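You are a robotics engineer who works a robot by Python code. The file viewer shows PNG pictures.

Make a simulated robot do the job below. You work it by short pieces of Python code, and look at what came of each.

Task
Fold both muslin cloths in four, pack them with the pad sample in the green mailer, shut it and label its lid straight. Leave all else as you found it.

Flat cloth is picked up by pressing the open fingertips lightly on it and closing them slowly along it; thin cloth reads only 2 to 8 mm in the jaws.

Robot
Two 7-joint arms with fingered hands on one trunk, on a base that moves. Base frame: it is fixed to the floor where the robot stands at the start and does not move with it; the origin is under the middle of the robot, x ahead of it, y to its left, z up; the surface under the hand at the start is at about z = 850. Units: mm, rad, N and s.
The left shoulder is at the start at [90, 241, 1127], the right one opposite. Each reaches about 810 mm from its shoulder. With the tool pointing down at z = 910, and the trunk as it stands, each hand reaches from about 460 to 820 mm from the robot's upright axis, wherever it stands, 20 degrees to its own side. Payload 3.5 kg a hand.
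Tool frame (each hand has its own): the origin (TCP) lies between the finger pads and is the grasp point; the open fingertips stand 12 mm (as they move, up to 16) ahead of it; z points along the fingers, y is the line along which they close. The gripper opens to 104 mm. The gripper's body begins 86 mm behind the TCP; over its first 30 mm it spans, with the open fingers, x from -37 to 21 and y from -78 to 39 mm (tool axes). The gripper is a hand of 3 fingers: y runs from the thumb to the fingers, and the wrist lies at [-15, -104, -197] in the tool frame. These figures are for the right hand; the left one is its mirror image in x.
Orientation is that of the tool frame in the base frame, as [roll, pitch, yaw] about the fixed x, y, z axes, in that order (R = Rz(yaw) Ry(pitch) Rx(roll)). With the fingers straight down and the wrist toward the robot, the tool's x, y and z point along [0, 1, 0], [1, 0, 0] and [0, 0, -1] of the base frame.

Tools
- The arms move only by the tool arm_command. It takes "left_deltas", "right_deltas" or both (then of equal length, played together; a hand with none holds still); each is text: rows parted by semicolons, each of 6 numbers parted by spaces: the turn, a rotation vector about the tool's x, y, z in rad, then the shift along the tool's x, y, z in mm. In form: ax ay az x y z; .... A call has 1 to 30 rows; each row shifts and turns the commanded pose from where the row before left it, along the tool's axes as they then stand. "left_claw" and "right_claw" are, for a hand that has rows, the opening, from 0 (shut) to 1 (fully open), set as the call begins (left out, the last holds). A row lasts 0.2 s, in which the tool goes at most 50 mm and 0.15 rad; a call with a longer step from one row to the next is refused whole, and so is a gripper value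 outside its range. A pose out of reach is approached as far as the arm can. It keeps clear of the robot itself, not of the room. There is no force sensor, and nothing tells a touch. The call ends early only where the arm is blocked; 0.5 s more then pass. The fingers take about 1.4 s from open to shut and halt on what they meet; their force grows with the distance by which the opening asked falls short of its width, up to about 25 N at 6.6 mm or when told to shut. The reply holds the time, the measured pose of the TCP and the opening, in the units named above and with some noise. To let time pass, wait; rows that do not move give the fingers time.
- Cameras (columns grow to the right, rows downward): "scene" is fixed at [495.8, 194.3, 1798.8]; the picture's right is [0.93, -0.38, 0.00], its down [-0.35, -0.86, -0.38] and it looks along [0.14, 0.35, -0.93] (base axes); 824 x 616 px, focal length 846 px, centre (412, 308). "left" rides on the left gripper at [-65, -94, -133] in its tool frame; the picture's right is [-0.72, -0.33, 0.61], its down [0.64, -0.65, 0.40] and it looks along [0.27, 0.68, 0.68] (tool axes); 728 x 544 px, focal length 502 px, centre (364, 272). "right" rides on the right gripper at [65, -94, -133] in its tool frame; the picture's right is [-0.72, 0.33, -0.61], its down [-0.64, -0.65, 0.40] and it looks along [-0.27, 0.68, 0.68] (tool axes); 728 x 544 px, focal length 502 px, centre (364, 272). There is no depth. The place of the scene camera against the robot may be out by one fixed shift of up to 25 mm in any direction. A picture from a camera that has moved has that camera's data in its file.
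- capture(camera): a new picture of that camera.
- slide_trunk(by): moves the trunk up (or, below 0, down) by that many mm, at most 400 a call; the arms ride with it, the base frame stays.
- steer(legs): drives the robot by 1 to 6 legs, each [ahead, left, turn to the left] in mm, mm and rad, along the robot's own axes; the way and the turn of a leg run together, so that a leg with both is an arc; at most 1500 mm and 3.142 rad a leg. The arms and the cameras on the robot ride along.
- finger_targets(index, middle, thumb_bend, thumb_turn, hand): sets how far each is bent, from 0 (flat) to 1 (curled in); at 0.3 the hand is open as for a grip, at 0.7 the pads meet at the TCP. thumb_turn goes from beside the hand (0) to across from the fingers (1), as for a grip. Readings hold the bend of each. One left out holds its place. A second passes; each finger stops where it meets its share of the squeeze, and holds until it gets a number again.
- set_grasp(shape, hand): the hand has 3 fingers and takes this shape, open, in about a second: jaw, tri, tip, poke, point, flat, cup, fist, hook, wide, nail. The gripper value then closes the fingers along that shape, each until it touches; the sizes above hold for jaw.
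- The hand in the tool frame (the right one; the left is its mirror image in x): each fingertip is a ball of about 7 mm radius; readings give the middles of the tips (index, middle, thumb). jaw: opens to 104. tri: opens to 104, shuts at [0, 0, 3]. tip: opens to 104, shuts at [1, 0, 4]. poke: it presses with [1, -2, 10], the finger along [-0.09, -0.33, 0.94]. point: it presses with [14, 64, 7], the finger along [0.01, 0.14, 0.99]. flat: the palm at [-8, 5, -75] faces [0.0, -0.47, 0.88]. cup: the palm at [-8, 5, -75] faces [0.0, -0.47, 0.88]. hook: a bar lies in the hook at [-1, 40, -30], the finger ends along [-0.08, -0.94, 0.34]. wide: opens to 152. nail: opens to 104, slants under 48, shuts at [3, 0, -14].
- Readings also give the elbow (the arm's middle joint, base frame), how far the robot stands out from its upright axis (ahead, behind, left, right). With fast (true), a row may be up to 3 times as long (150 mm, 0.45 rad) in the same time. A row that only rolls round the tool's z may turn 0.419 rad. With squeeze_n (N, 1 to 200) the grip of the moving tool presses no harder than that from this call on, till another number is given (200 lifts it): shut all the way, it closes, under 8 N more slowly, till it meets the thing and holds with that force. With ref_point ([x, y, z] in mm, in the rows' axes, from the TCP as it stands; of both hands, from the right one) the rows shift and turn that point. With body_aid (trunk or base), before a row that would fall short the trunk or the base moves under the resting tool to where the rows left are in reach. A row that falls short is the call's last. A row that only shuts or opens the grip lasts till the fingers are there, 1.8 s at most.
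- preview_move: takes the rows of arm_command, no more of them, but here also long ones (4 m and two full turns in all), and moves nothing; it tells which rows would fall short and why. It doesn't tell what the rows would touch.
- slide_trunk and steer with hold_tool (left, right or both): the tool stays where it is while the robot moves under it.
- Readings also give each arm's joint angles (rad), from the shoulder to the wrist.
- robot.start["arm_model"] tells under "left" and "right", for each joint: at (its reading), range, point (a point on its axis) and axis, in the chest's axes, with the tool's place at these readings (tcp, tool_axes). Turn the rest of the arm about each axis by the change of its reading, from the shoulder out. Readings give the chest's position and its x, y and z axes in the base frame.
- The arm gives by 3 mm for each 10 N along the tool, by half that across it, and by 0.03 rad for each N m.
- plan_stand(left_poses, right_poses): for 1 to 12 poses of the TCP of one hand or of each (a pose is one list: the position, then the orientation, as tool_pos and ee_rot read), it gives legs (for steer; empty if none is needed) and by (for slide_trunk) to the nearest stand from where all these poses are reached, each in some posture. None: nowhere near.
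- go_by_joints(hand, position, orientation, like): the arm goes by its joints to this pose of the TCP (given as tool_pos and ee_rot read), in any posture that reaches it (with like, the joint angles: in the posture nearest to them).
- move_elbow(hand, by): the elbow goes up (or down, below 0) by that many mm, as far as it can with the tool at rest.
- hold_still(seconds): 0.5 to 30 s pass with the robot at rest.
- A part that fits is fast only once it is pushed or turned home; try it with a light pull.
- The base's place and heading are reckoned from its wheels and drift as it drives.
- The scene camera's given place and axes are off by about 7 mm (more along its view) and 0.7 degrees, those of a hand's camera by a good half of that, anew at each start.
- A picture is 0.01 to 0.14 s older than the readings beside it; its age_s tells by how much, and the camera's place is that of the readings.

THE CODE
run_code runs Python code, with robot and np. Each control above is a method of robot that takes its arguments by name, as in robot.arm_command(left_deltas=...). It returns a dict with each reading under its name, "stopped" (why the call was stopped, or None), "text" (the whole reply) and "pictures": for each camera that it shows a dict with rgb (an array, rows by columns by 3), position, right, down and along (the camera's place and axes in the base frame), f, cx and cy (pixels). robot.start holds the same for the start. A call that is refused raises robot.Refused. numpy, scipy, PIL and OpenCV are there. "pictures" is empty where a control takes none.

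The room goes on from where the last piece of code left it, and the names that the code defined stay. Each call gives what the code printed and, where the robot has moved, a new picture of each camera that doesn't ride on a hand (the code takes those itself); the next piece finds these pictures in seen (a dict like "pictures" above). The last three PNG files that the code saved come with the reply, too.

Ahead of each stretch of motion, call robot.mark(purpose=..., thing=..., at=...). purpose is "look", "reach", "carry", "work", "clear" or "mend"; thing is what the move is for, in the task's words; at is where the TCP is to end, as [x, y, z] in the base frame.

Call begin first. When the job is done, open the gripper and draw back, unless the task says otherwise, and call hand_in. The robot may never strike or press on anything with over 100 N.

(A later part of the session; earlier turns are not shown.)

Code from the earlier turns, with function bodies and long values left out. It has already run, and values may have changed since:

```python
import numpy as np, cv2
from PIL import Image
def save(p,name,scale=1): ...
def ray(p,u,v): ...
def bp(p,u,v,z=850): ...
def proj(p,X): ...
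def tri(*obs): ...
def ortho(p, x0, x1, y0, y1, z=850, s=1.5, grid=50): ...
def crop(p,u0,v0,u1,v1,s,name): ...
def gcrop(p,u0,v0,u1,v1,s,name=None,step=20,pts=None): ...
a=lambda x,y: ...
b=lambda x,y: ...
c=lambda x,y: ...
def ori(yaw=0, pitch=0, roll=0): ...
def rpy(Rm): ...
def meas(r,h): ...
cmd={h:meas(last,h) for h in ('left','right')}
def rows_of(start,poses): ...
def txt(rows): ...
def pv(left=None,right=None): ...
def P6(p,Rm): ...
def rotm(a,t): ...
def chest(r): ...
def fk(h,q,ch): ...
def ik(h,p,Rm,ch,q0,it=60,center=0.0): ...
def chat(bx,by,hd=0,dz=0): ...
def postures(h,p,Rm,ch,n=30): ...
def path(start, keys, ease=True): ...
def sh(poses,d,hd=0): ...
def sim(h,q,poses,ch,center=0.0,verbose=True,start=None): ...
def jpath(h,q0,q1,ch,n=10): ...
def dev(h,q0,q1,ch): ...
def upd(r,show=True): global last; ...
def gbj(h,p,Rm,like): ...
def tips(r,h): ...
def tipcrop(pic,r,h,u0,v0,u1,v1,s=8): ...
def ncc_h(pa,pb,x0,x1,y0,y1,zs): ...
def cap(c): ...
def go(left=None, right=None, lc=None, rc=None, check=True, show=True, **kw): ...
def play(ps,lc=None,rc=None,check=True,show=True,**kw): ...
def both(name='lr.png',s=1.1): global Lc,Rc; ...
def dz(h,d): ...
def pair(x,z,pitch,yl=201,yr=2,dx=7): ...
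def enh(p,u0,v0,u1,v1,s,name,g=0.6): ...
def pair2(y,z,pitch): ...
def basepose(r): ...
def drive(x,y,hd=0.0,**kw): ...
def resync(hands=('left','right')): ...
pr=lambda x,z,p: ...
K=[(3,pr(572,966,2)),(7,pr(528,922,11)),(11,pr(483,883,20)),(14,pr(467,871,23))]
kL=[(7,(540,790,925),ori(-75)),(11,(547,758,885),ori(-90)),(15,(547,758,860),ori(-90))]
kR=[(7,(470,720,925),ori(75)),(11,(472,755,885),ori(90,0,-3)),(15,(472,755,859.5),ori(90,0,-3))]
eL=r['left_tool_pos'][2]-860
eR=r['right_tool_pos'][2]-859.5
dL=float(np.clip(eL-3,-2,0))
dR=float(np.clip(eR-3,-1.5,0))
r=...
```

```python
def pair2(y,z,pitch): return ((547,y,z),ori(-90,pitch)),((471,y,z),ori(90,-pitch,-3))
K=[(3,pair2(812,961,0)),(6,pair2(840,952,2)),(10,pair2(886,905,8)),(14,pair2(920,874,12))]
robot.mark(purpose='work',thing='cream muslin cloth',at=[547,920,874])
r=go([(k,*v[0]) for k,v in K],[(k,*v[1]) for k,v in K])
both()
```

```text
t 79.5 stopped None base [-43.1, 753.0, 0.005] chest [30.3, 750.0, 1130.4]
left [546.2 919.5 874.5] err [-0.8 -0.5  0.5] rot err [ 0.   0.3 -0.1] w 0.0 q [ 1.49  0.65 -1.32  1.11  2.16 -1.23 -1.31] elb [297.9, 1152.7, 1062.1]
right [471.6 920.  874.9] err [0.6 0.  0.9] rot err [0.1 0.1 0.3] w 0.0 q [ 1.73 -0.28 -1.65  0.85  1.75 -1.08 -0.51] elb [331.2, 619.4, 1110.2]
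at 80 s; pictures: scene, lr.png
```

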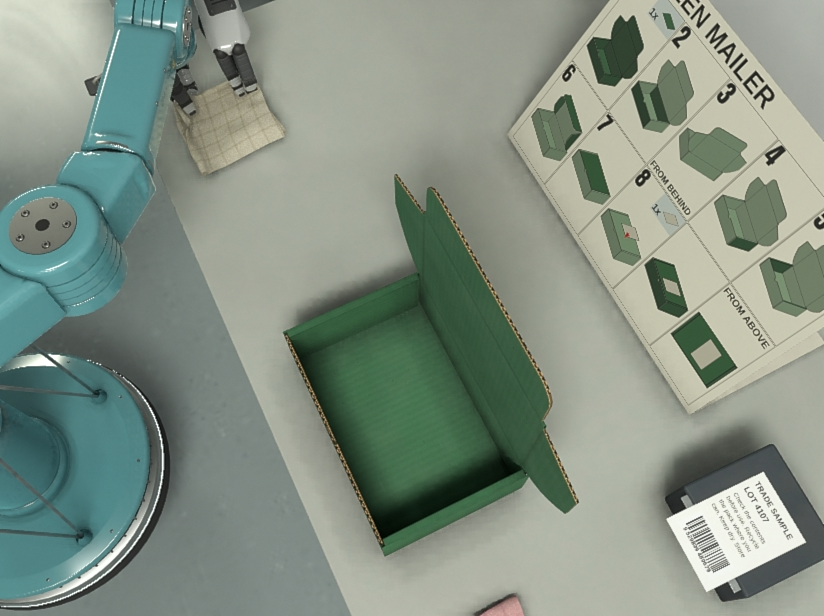

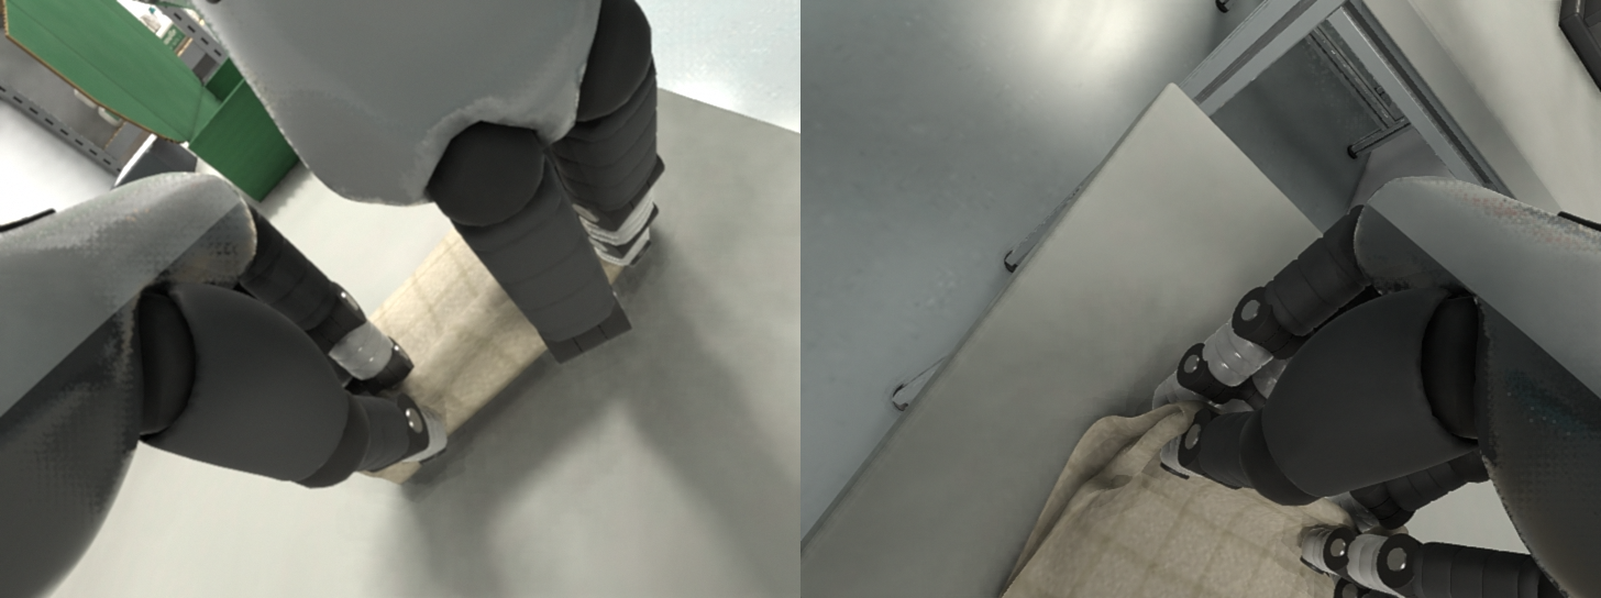

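```python
robot.mark(purpose='clear',thing='cream muslin cloth',at=[512,935,930])
kL=[(2,*cmd['left']),(5,(547,927,900),ori(-90,10)),(8,(547,932,925),ori(-90,8)),(14,(514,935,930),ori(-90,4))]
kR=[(2,*cmd['right']),(5,(470,924,902),ori(90,-10,-3)),(9,(452,820,960),ori(85,0,-3)),(18,(440,560,1010),ori(70))]
r=go(kL,kR,lc=.31,rc=.31)
both();Sc=cap('scene')
Image.fromarray(np.hstack([ortho(Lc,400,650,760,1010,z=856,s=3),ortho(Sc,400,650,760,1010,z=856,s=3)])).save('o.png')
```

```text
t 84.3 stopped None base [-43.2, 753.0, 0.005] chest [30.2, 750.0, 1130.5]
left [512.3 935.4 929.7] err [-1.7  0.4 -0.3] rot err [-0.   0.1 -0.1] w 31.6 q [ 1.63  0.78 -1.37  1.38  2.07 -1.26 -1.06] elb [281.2, 1185.1, 1104.0]
right [ 440.8  560.6 1010. ] err [0.8 0.6 0. ] rot err [ 0.3 -0.   0.3] w 32.2 q [ 1.88  1.04 -1.44  1.92  1.93 -1.15 -0.37] elb [225.0, 262.9, 1149.6]
at 84 s; pictures: scene, lr.png, o.png
```

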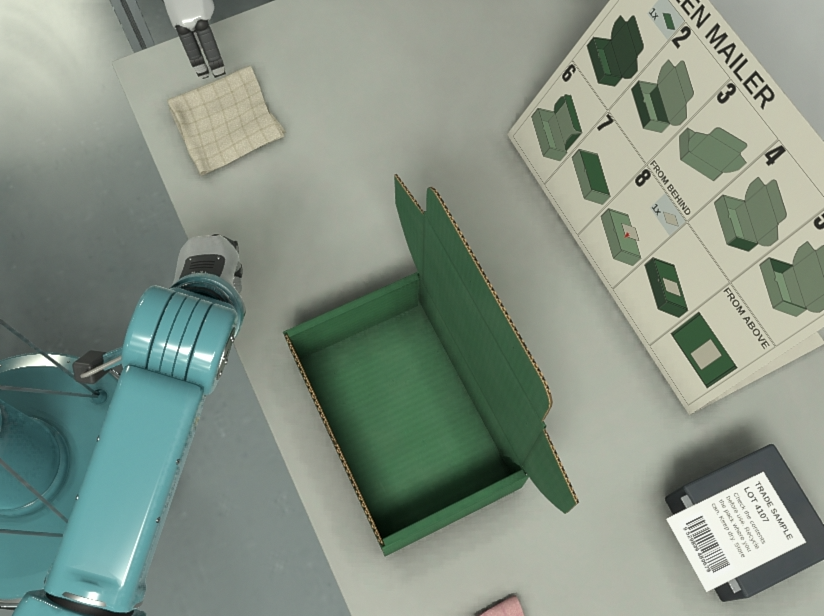

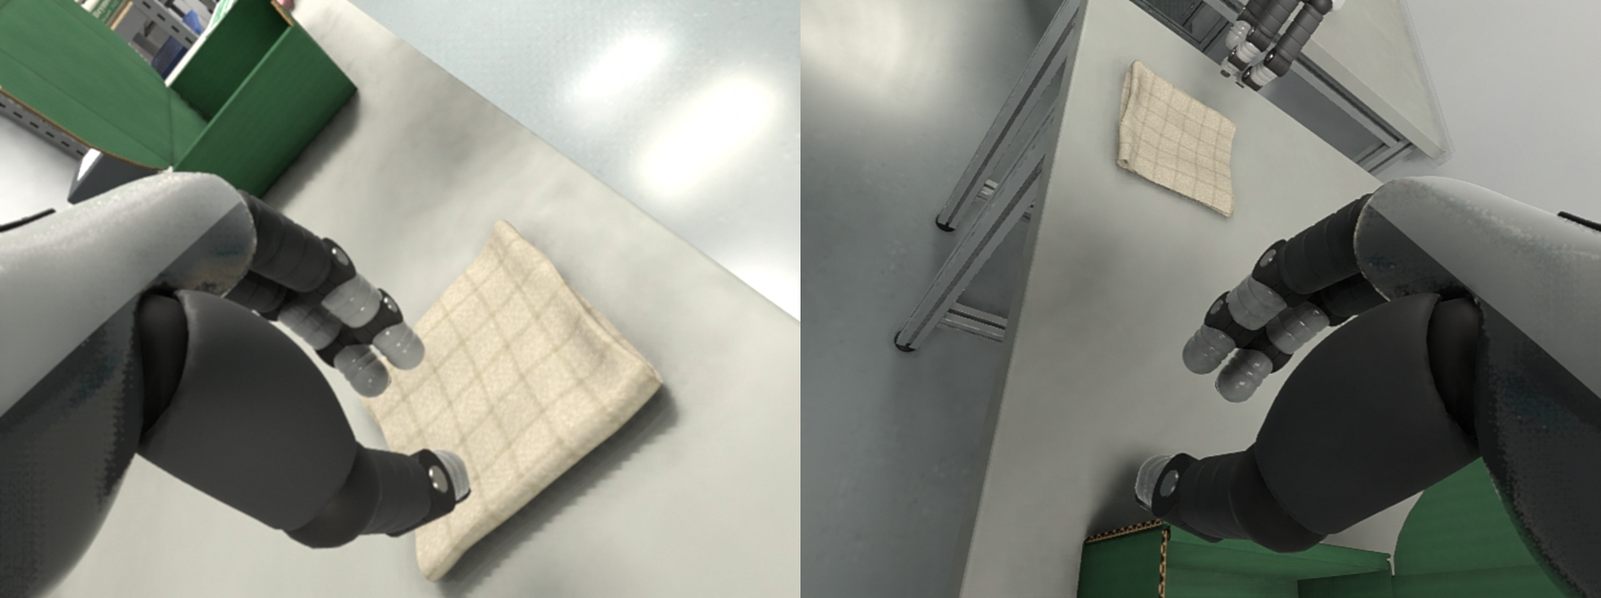

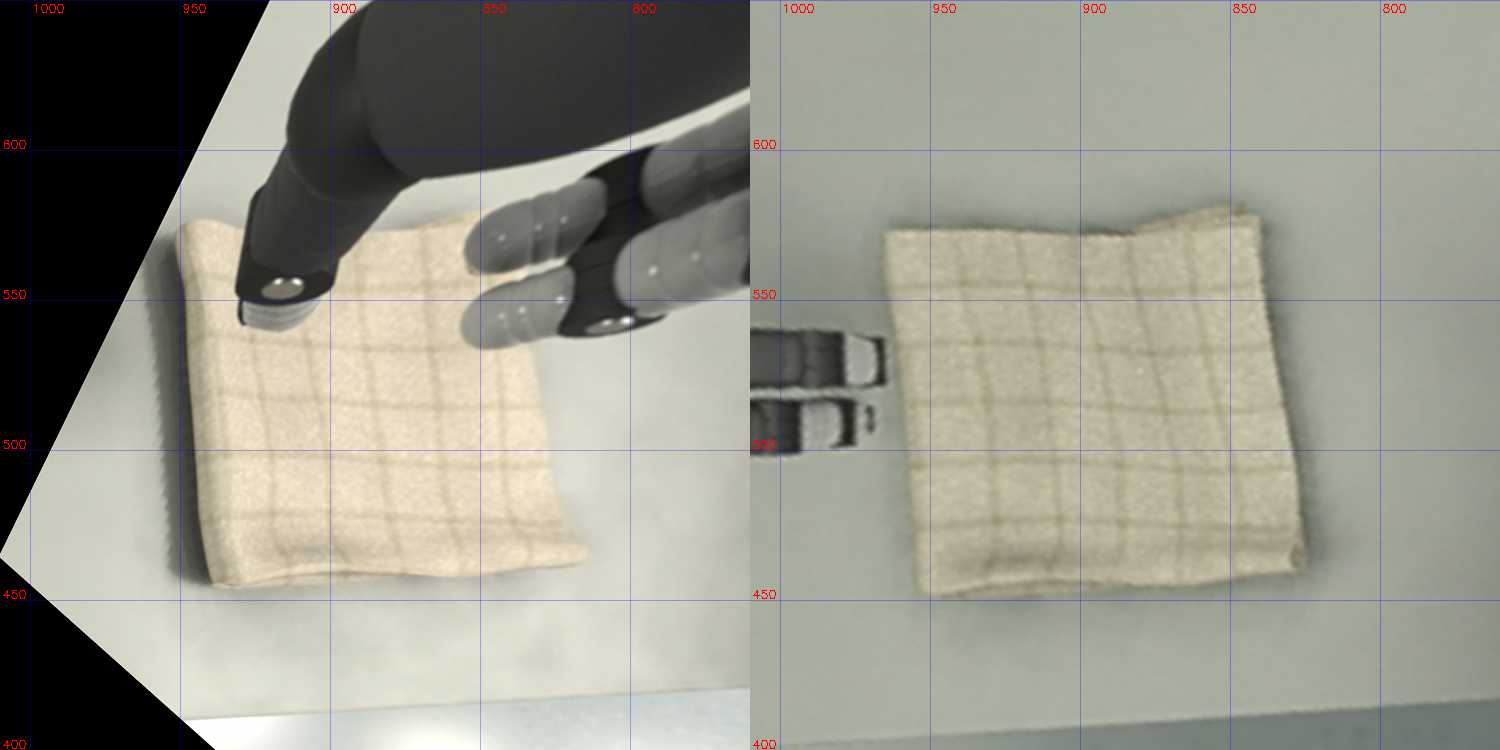

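```python
robot.mark(purpose='reach',thing='cream muslin cloth',at=[514,933,861])
r=go([(5,(514,933,880),ori(-86,4)),(9,(514,933,861),ori(-86,4))])
print(r['left_fingertips'],tips(r,'left'))
La=cap('left')
e=r['left_tool_pos'][2]-861;d=float(np.clip(e-2.5,-2,0))
r=go([(1,*dz('left',d)),(5,*dz('left',d))],lc=0,squeeze_n=7.5)
r=go([(2,*dz('left',1.5))],lc=0,squeeze_n=15)
print(r['left_fingertips'])
Lc=cap('left');Image.fromarray(np.hstack([La['rgb'],Lc['rgb']])).save('lr.png')
```

```text
t 86.3 stopped None base [-43.2, 753.0, 0.005] chest [29.7, 750.7, 1129.8]
left [514.  932.3 863.8] err [ 0.  -0.7  2.8] rot err [ 0.1 -0.1  0. ] w 32.0 q [ 1.5   0.78 -1.38  1.4   1.99 -1.12 -1.06] elb [273.7, 1181.2, 1069.1]
right [ 440.2  560.  1010.9] err [0.2 0.  0.9] rot err [ 0.1 -0.1  0.3] w 32.2 q [ 1.88  1.04 -1.44  1.91  1.93 -1.15 -0.37] elb [224.7, 267.5, 1149.3]
[[-6.6, 23.7, 3.5], [11.0, 23.1, 4.3], [-0.8, -23.7, 2.8]] [[509.09 908.01 861.92]
 [526.61 909.79 861.12]
 [511.57 955.64 859.38]]
t 88.4 stopped None base [-43.2, 753.0, 0.005] chest [29.7, 750.7, 1129.6]
left [514.  932.4 864.1] err [ 0.  -0.6  3.1] rot err [ 0.1 -0.1  0. ] w 0.0 q [ 1.5   0.78 -1.38  1.4   1.99 -1.12 -1.06] elb [273.7, 1181.2, 1069.1]
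right [ 440.1  560.  1010.8] err [0.1 0.  0.8] rot err [ 0.1 -0.1  0.3] w 32.2 q [ 1.88  1.04 -1.44  1.91  1.93 -1.15 -0.37] elb [224.7, 267.5, 1149.3]
t 89.1 stopped None base [-43.1, 753.0, 0.005] chest [30.0, 750.7, 1129.5]
left [514.2 932.  864.1] err [ 0.2 -1.   1.6] rot err [ 0.1  0.  -0. ] w 0.0 q [ 1.5   0.78 -1.38  1.4   1.99 -1.12 -1.06] elb [273.7, 1181.2, 1069.1]
right [ 440.4  559.9 1010.7] err [ 0.4 -0.1  0.7] rot err [ 0.1 -0.1  0.3] w 32.2 q [ 1.88  1.04 -1.44  1.91  1.93 -1.15 -0.37] elb [225.5, 262.4, 1149.3]
[[-5.0, 0.3, 3.0], [11.2, 1.0, 3.9], [1.7, -11.2, 4.1]]
at 89 s; pictures: scene, lr.png
```

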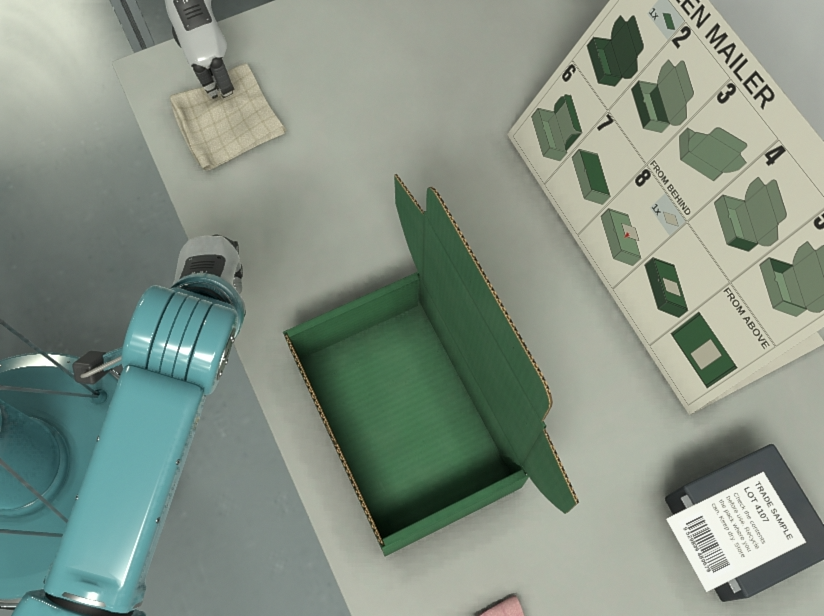

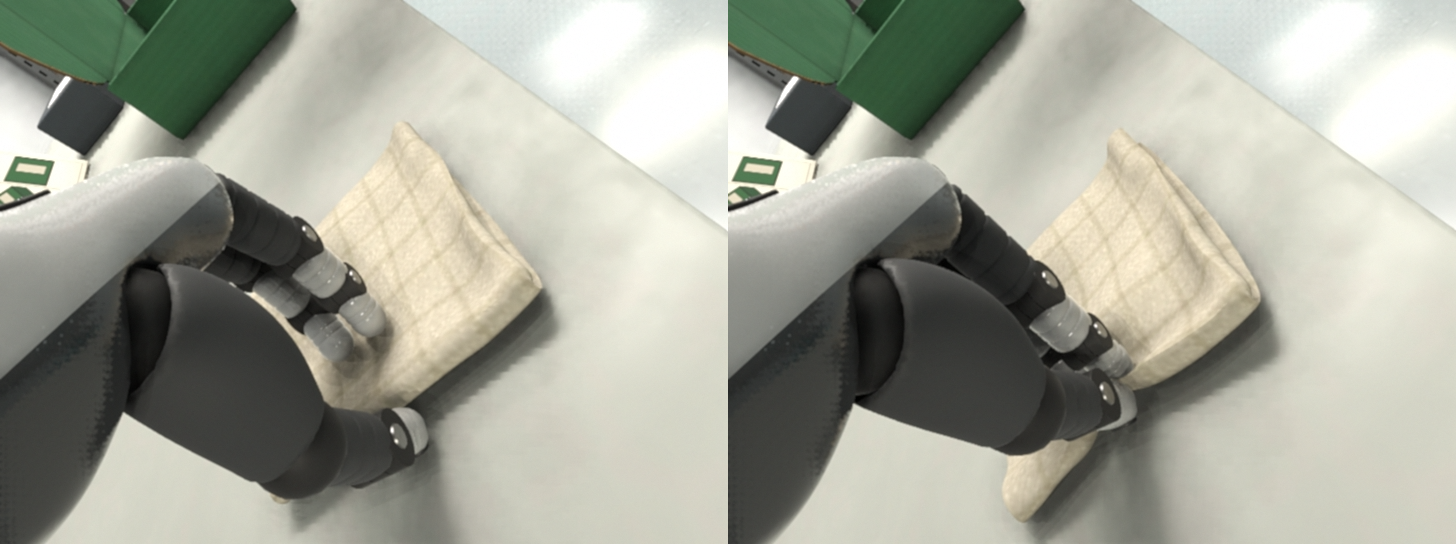

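```python
robot.mark(purpose='carry',thing='cream muslin cloth',at=[490,900,1020])
r=go([(5,(513,922,915),ori(-86,3)),(13,(490,900,1020),ori(-86,0))])
both();Sc=cap('scene');gcrop(Sc,120,0,320,200,5,'a.png')
```

```text
t 92.2 stopped None base [-43.1, 753.0, 0.005] chest [31.0, 751.6, 1127.6]
left [ 489.4  900.5 1018.3] err [-0.6  0.5 -1.7] rot err [-0.1 -0.2  0.1] w 0.0 q [ 1.84  0.76 -1.36  1.54  2.03 -1.32 -0.7 ] elb [285.3, 1178.4, 1145.3]
right [ 439.3  560.4 1010.8] err [-0.7  0.4  0.8] rot err [0.2 0.  0.3] w 32.2 q [ 1.93  1.05 -1.48  1.92  1.94 -1.14 -0.37] elb [226.6, 265.8, 1151.7]
at 93 s; pictures: scene, lr.png, a.png
```

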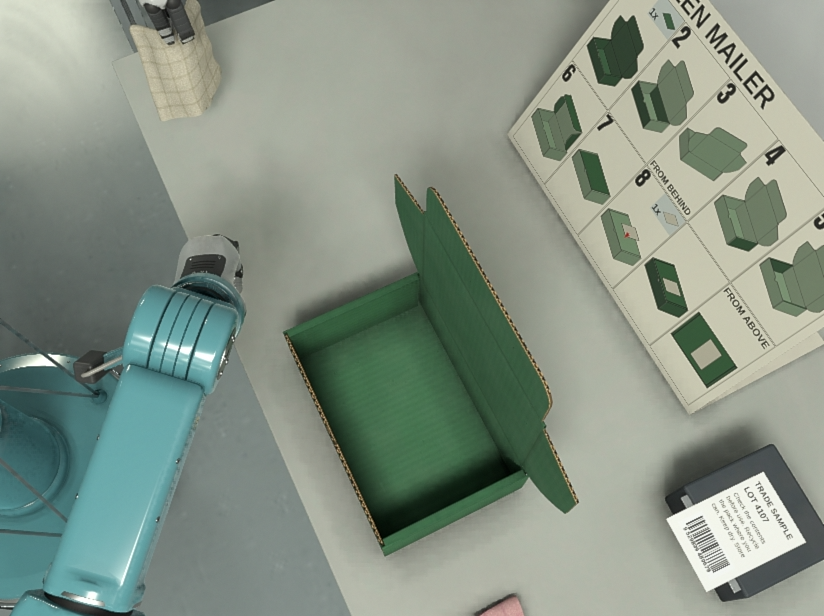

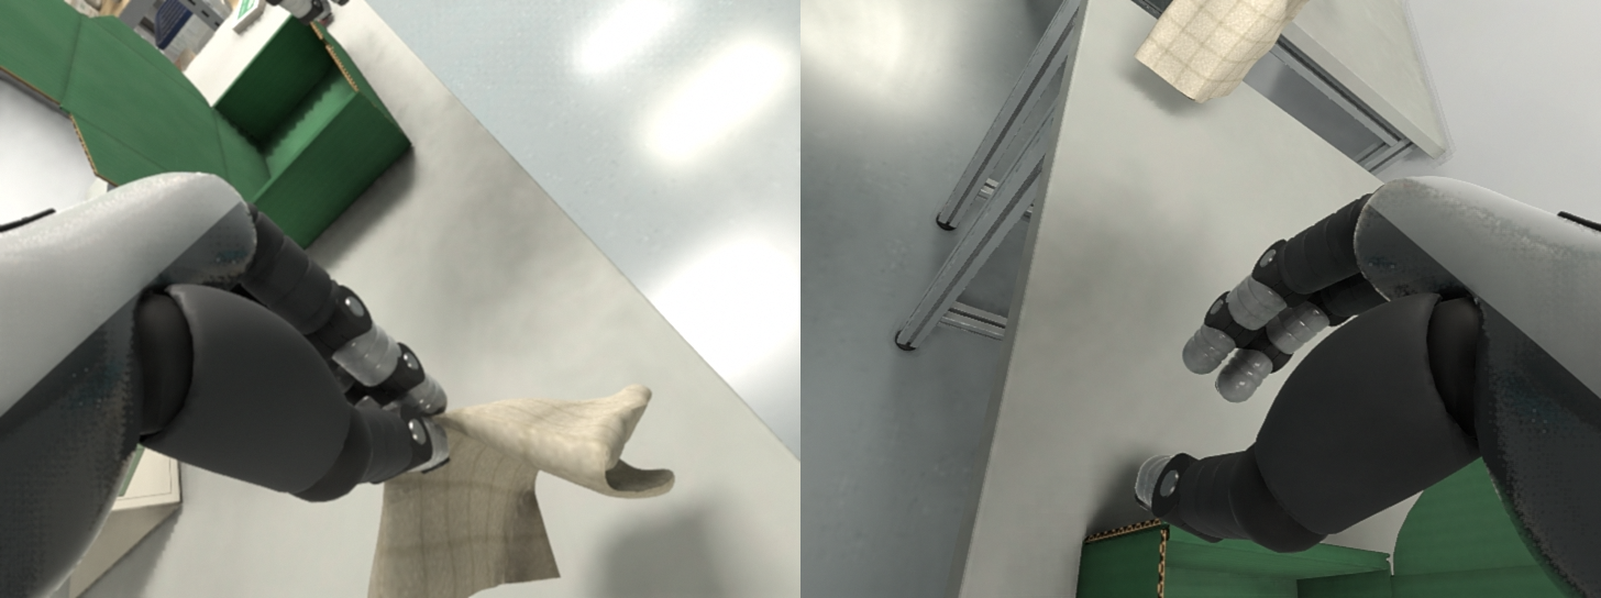

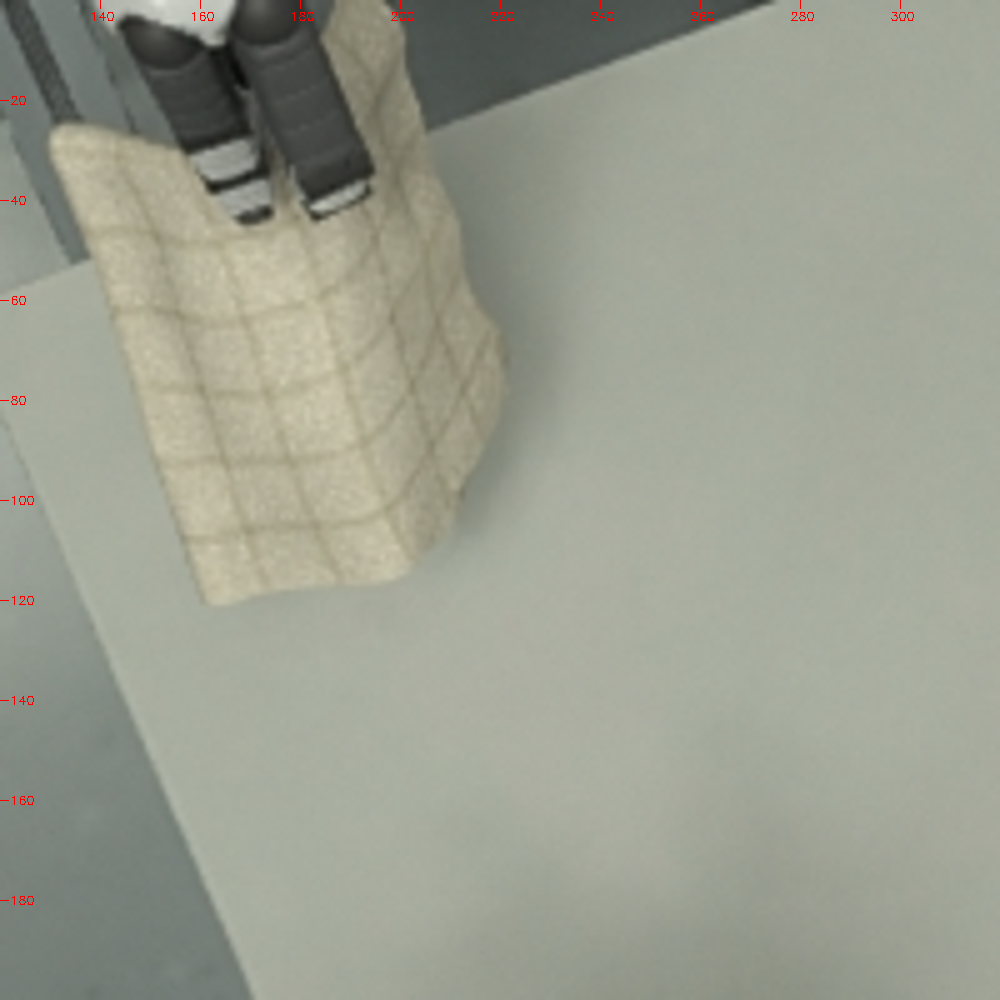

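```python
robot.mark(purpose='carry',thing='cream muslin cloth',at=[570,525,1072])
r=go([(6,(500,850,1072),ori(-86,0))],show=False)
r=drive(25,430);resync()
both();Sc=cap('scene')
Image.fromarray(np.hstack([ortho(Lc,440,720,260,620,z=853,s=2),ortho(Rc,440,720,40,400,z=856,s=2)])).save('o.png')
```

```text
t 97.3 stopped None base [23.5, 429.5, 0.003] chest [94.2, 430.0, 1131.4]
left [ 565.1  527.9 1071.1] err [-1.7  2.5 -0.9] rot err [-0.1 -0.2  0.1] w 0.0 q [ 1.93  0.58 -1.35  1.4   2.04 -1.37 -0.63] elb [374.4, 809.8, 1174.8]
right [ 504.9  239.2 1010.4] err [-1.3  3.7  0.4] rot err [0.2 0.  0.4] w 32.2 q [ 1.92  1.04 -1.49  1.91  1.94 -1.13 -0.38] elb [288.1, -58.3, 1157.0]
at 98 s; pictures: scene, lr.png, o.png
```

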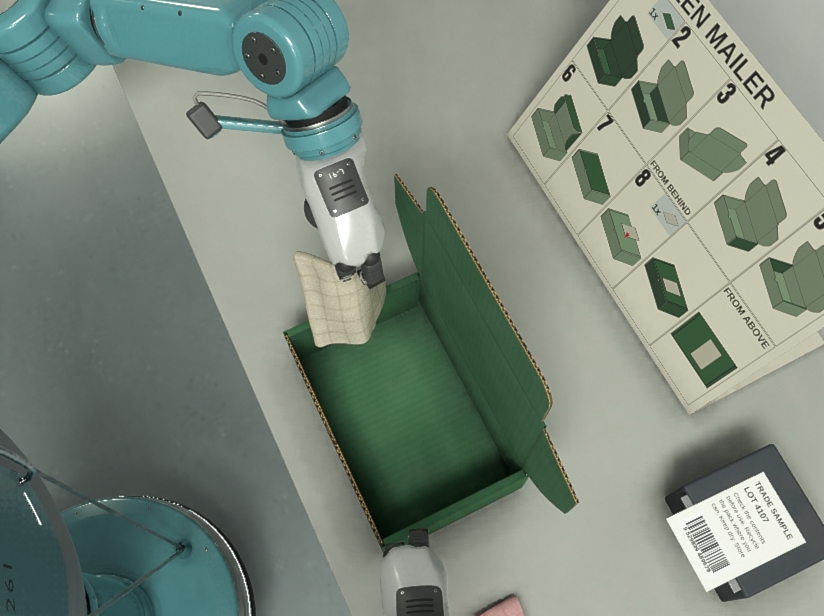

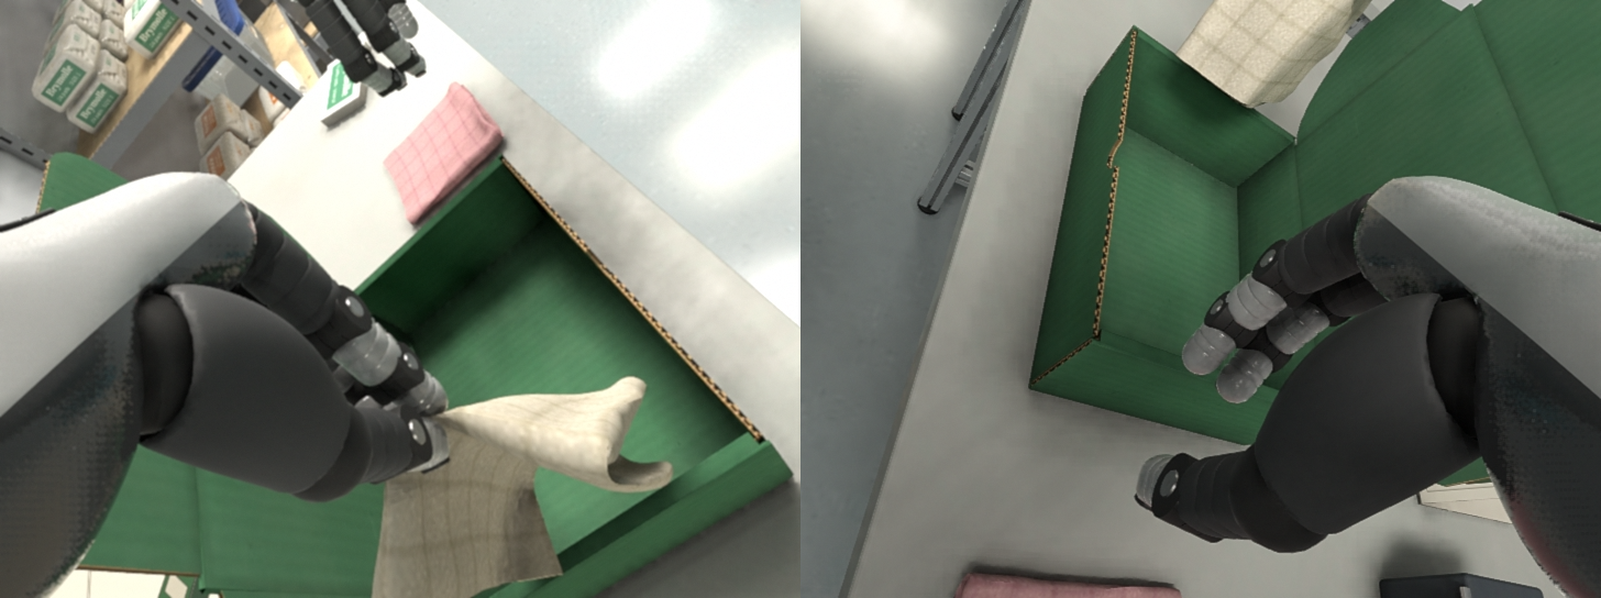

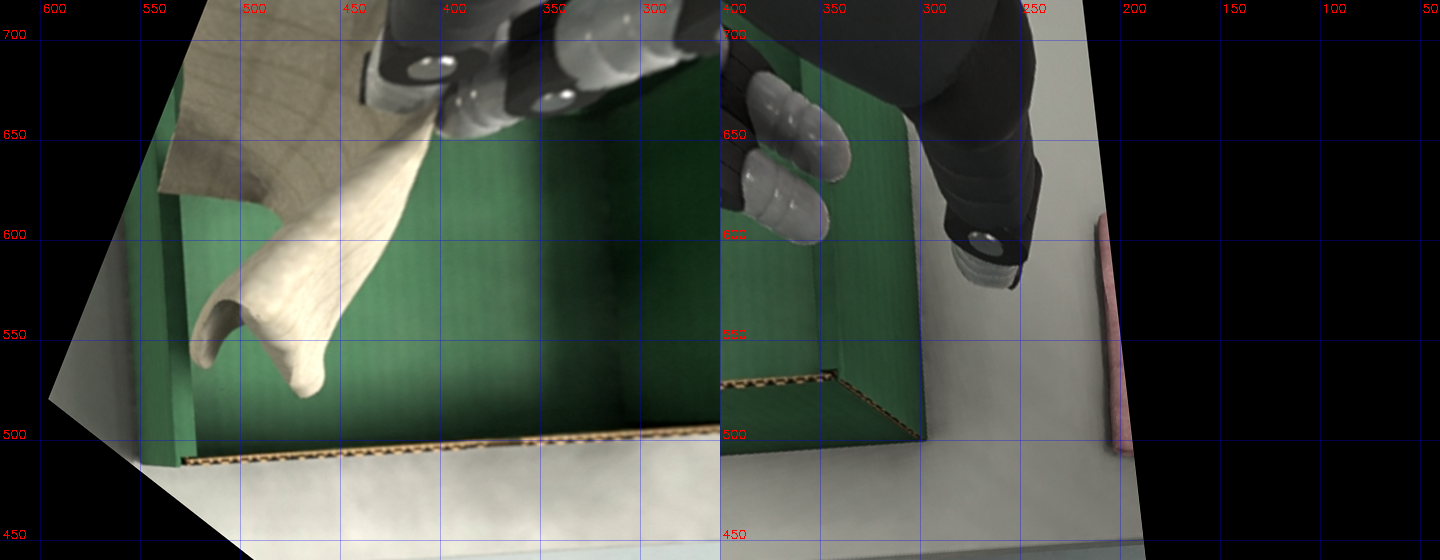

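```python
Lq,Rq,Sq=Lc,Rc,Sc
robot.mark(purpose='carry',thing='cream muslin cloth',at=[586,372,877])
kL=[(4,(575,484,1050),ori(-86,0,5)),(9,(580,478,982),ori(-86,0,6)),(12,(581,455,966),ori(-86,0,6)),(16,(584,408,915),ori(-86,-4,6)),(20,(586,372,878),ori(-86,-8,6))]
kR=[(14,(550,192,930),ori(93,-4))]
r=go(kL,kR)
both()
```

```text
t 103.0 stopped None base [23.6, 429.0, 0.003] chest [94.1, 429.8, 1131.8]
left [585.9 372.8 877.6] err [-0.1  0.8 -0.4] rot err [-0.   0.   0.1] w 0.0 q [ 1.7   0.13 -1.59  1.2   1.65 -1.01 -0.5 ] elb [415.1, 680.6, 1103.5]
right [550.2 191.  930.3] err [ 0.2 -1.   0.3] rot err [ 0.2 -0.2 -0. ] w 32.2 q [ 1.74  0.9  -1.51  1.5   2.06 -1.31 -1.08] elb [321.6, -30.1, 1124.6]
at 103 s; pictures: scene, lr.png
```

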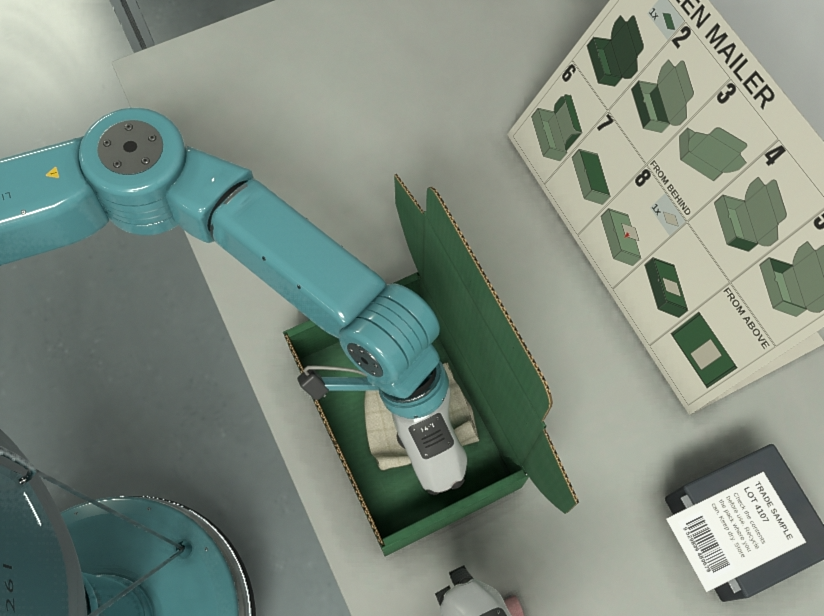

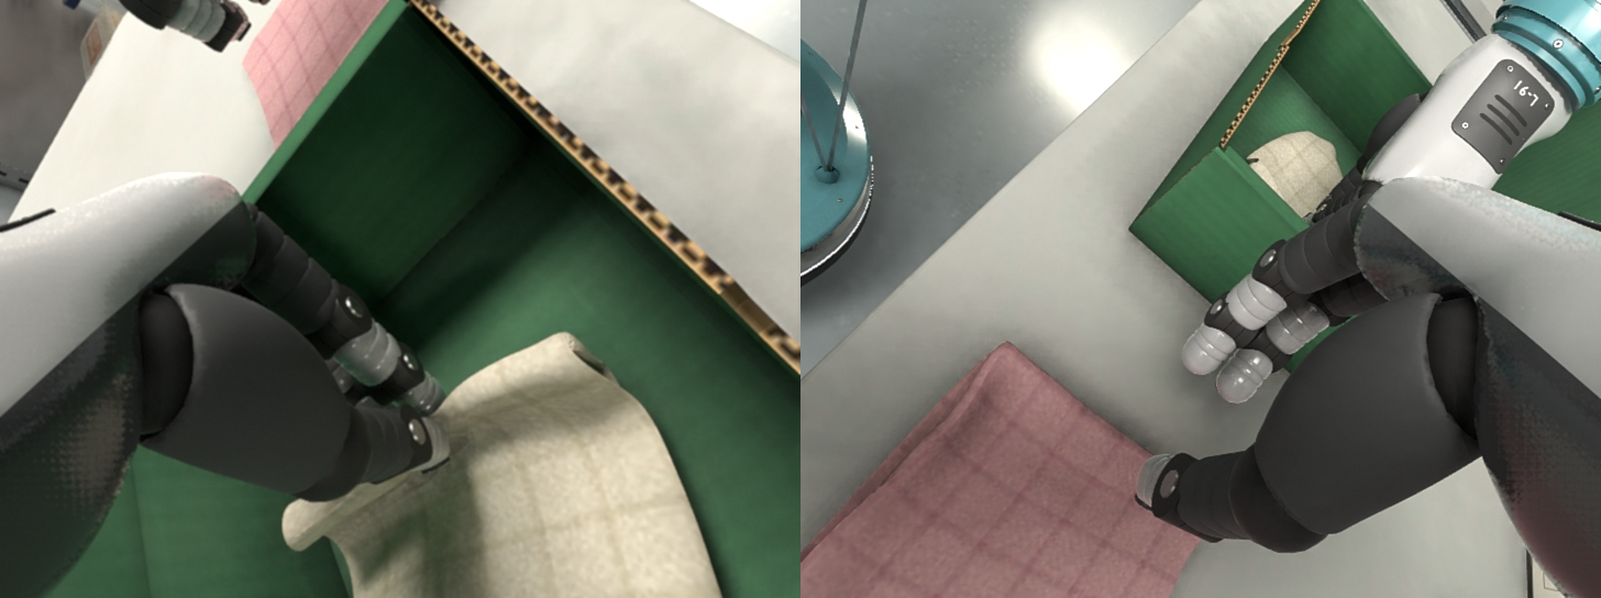

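```python
Image.fromarray(ortho(Rc,450,670,60,280,z=858,s=3,grid=20)).save('o.png')
robot.mark(purpose='clear',thing='cream muslin cloth',at=[500,600,1060])
r=go([(2,*cmd['left']),(5,(586,366,905),ori(-86,-8,6)),(10,(570,410,1000),ori(-86,-2,6)),(18,(500,600,1060),ori(-70))],lc=.25)
both();Sc=cap('scene');gcrop(Sc,270,260,550,570,3.5,'a.png')
```

```text
t 107.9 stopped None base [23.6, 429.0, 0.003] chest [94.7, 429.5, 1132.5]
left [ 498.   600.2 1059.9] err [-2.   0.2 -0.1] rot err [-0.1  0.1 -0. ] w 27.5 q [ 1.93  0.97 -1.34  1.89  1.94 -1.26 -0.26] elb [302.0, 902.0, 1165.7]
right [550.3 191.  930.2] err [ 0.3 -1.   0.2] rot err [ 0.2 -0.2 -0. ] w 32.2 q [ 1.74  0.9  -1.52  1.5   2.06 -1.31 -1.09] elb [324.5, -30.0, 1123.6]
at 108 s; pictures: scene, o.png, lr.png, a.png
```

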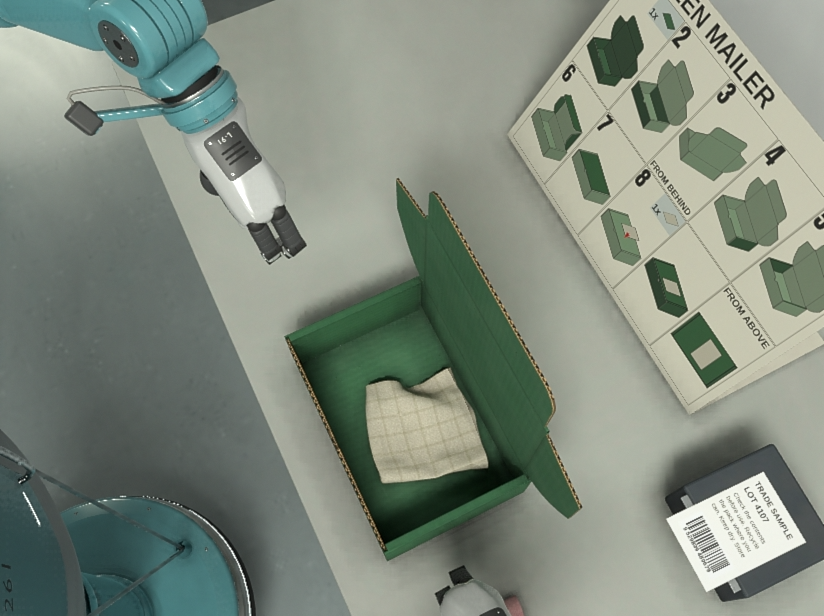

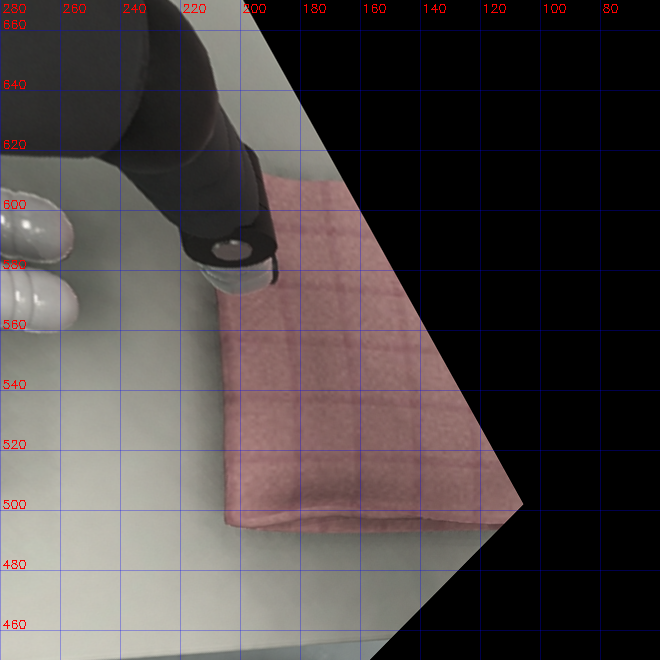

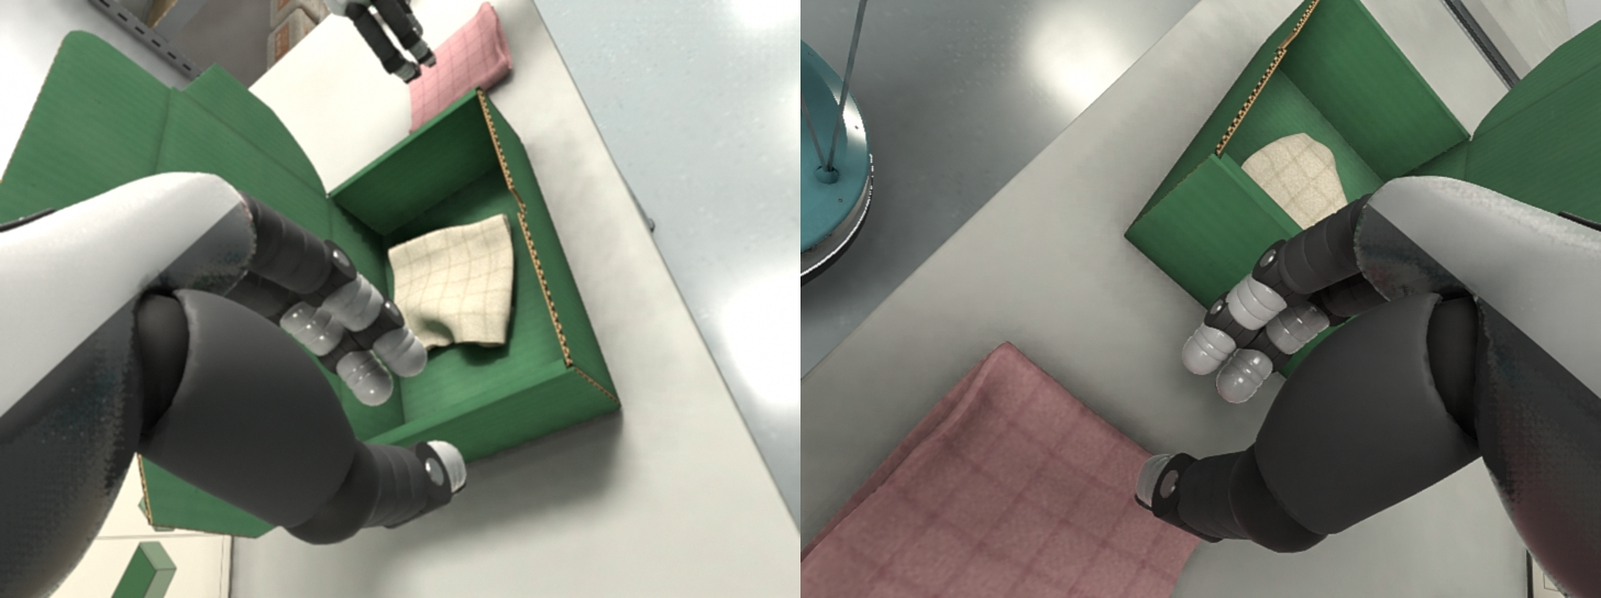

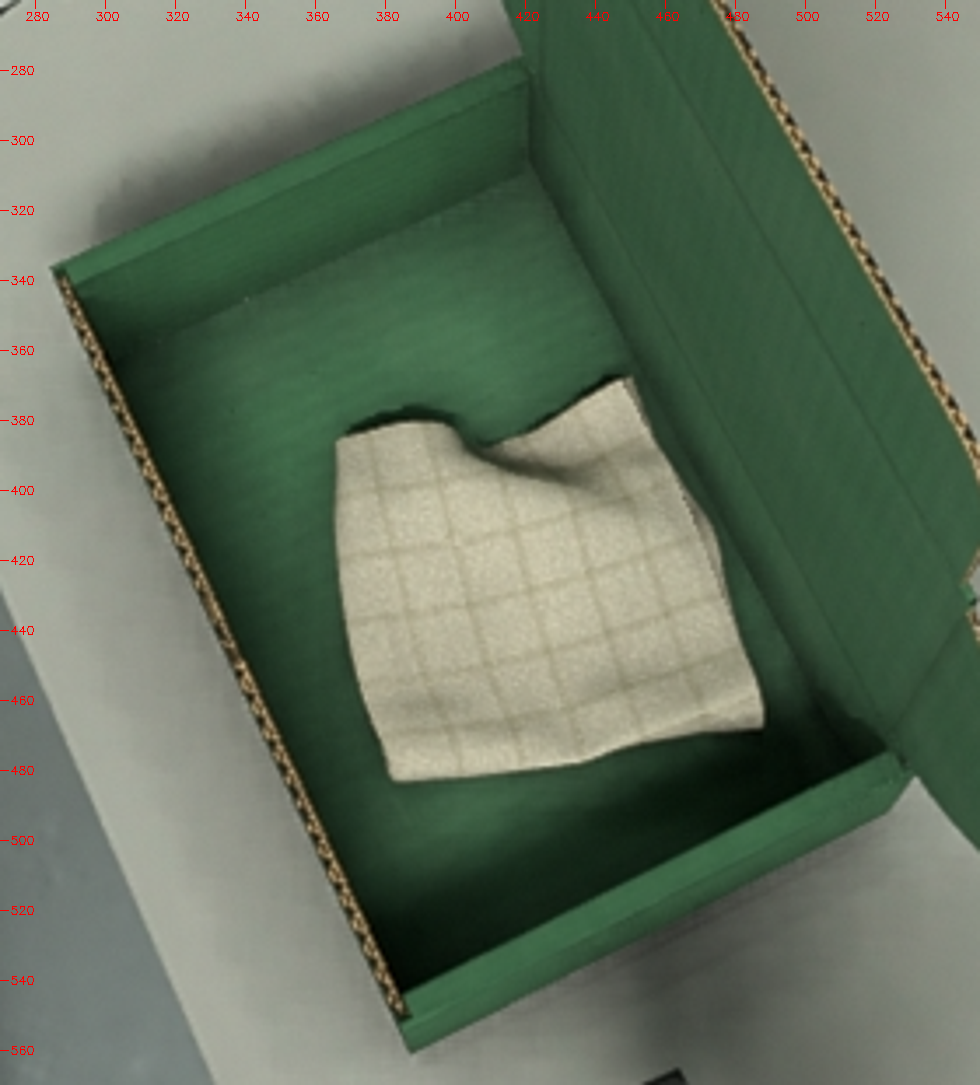

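```python
enh(Lc,335,170,495,350,7,'a.png',.9);enh(Rc,385,100,515,230,8,'b.png',.9)
print('near free corner',tri((Sc,366.3,385),(Lc,461,312)),'far free corner',bp(Sc,449.5,367.5,858))
print('spine near',tri((Sc,381.5,482.5),(Lc,459,194)),'spine far',tri((Sc,488,467),(Lc,353,228)))
Image.fromarray(np.hstack([ortho(Lc,480,700,290,560,z=858,s=2.8),ortho(Sc,480,700,290,560,z=858,s=2.8)])).save('o.png')
```

```text
near free corner (array([552.5, 479.4, 860.9]), array([3.5, 3.5])) far free corner [653.47 464.97 858.  ]
spine near (array([529.5, 368.7, 864.5]), array([1.4, 1.4])) spine far (array([647.5, 341.2, 862.9]), array([0.9, 0.9]))
at 108 s; pictures: a.png, b.png, o.png
```

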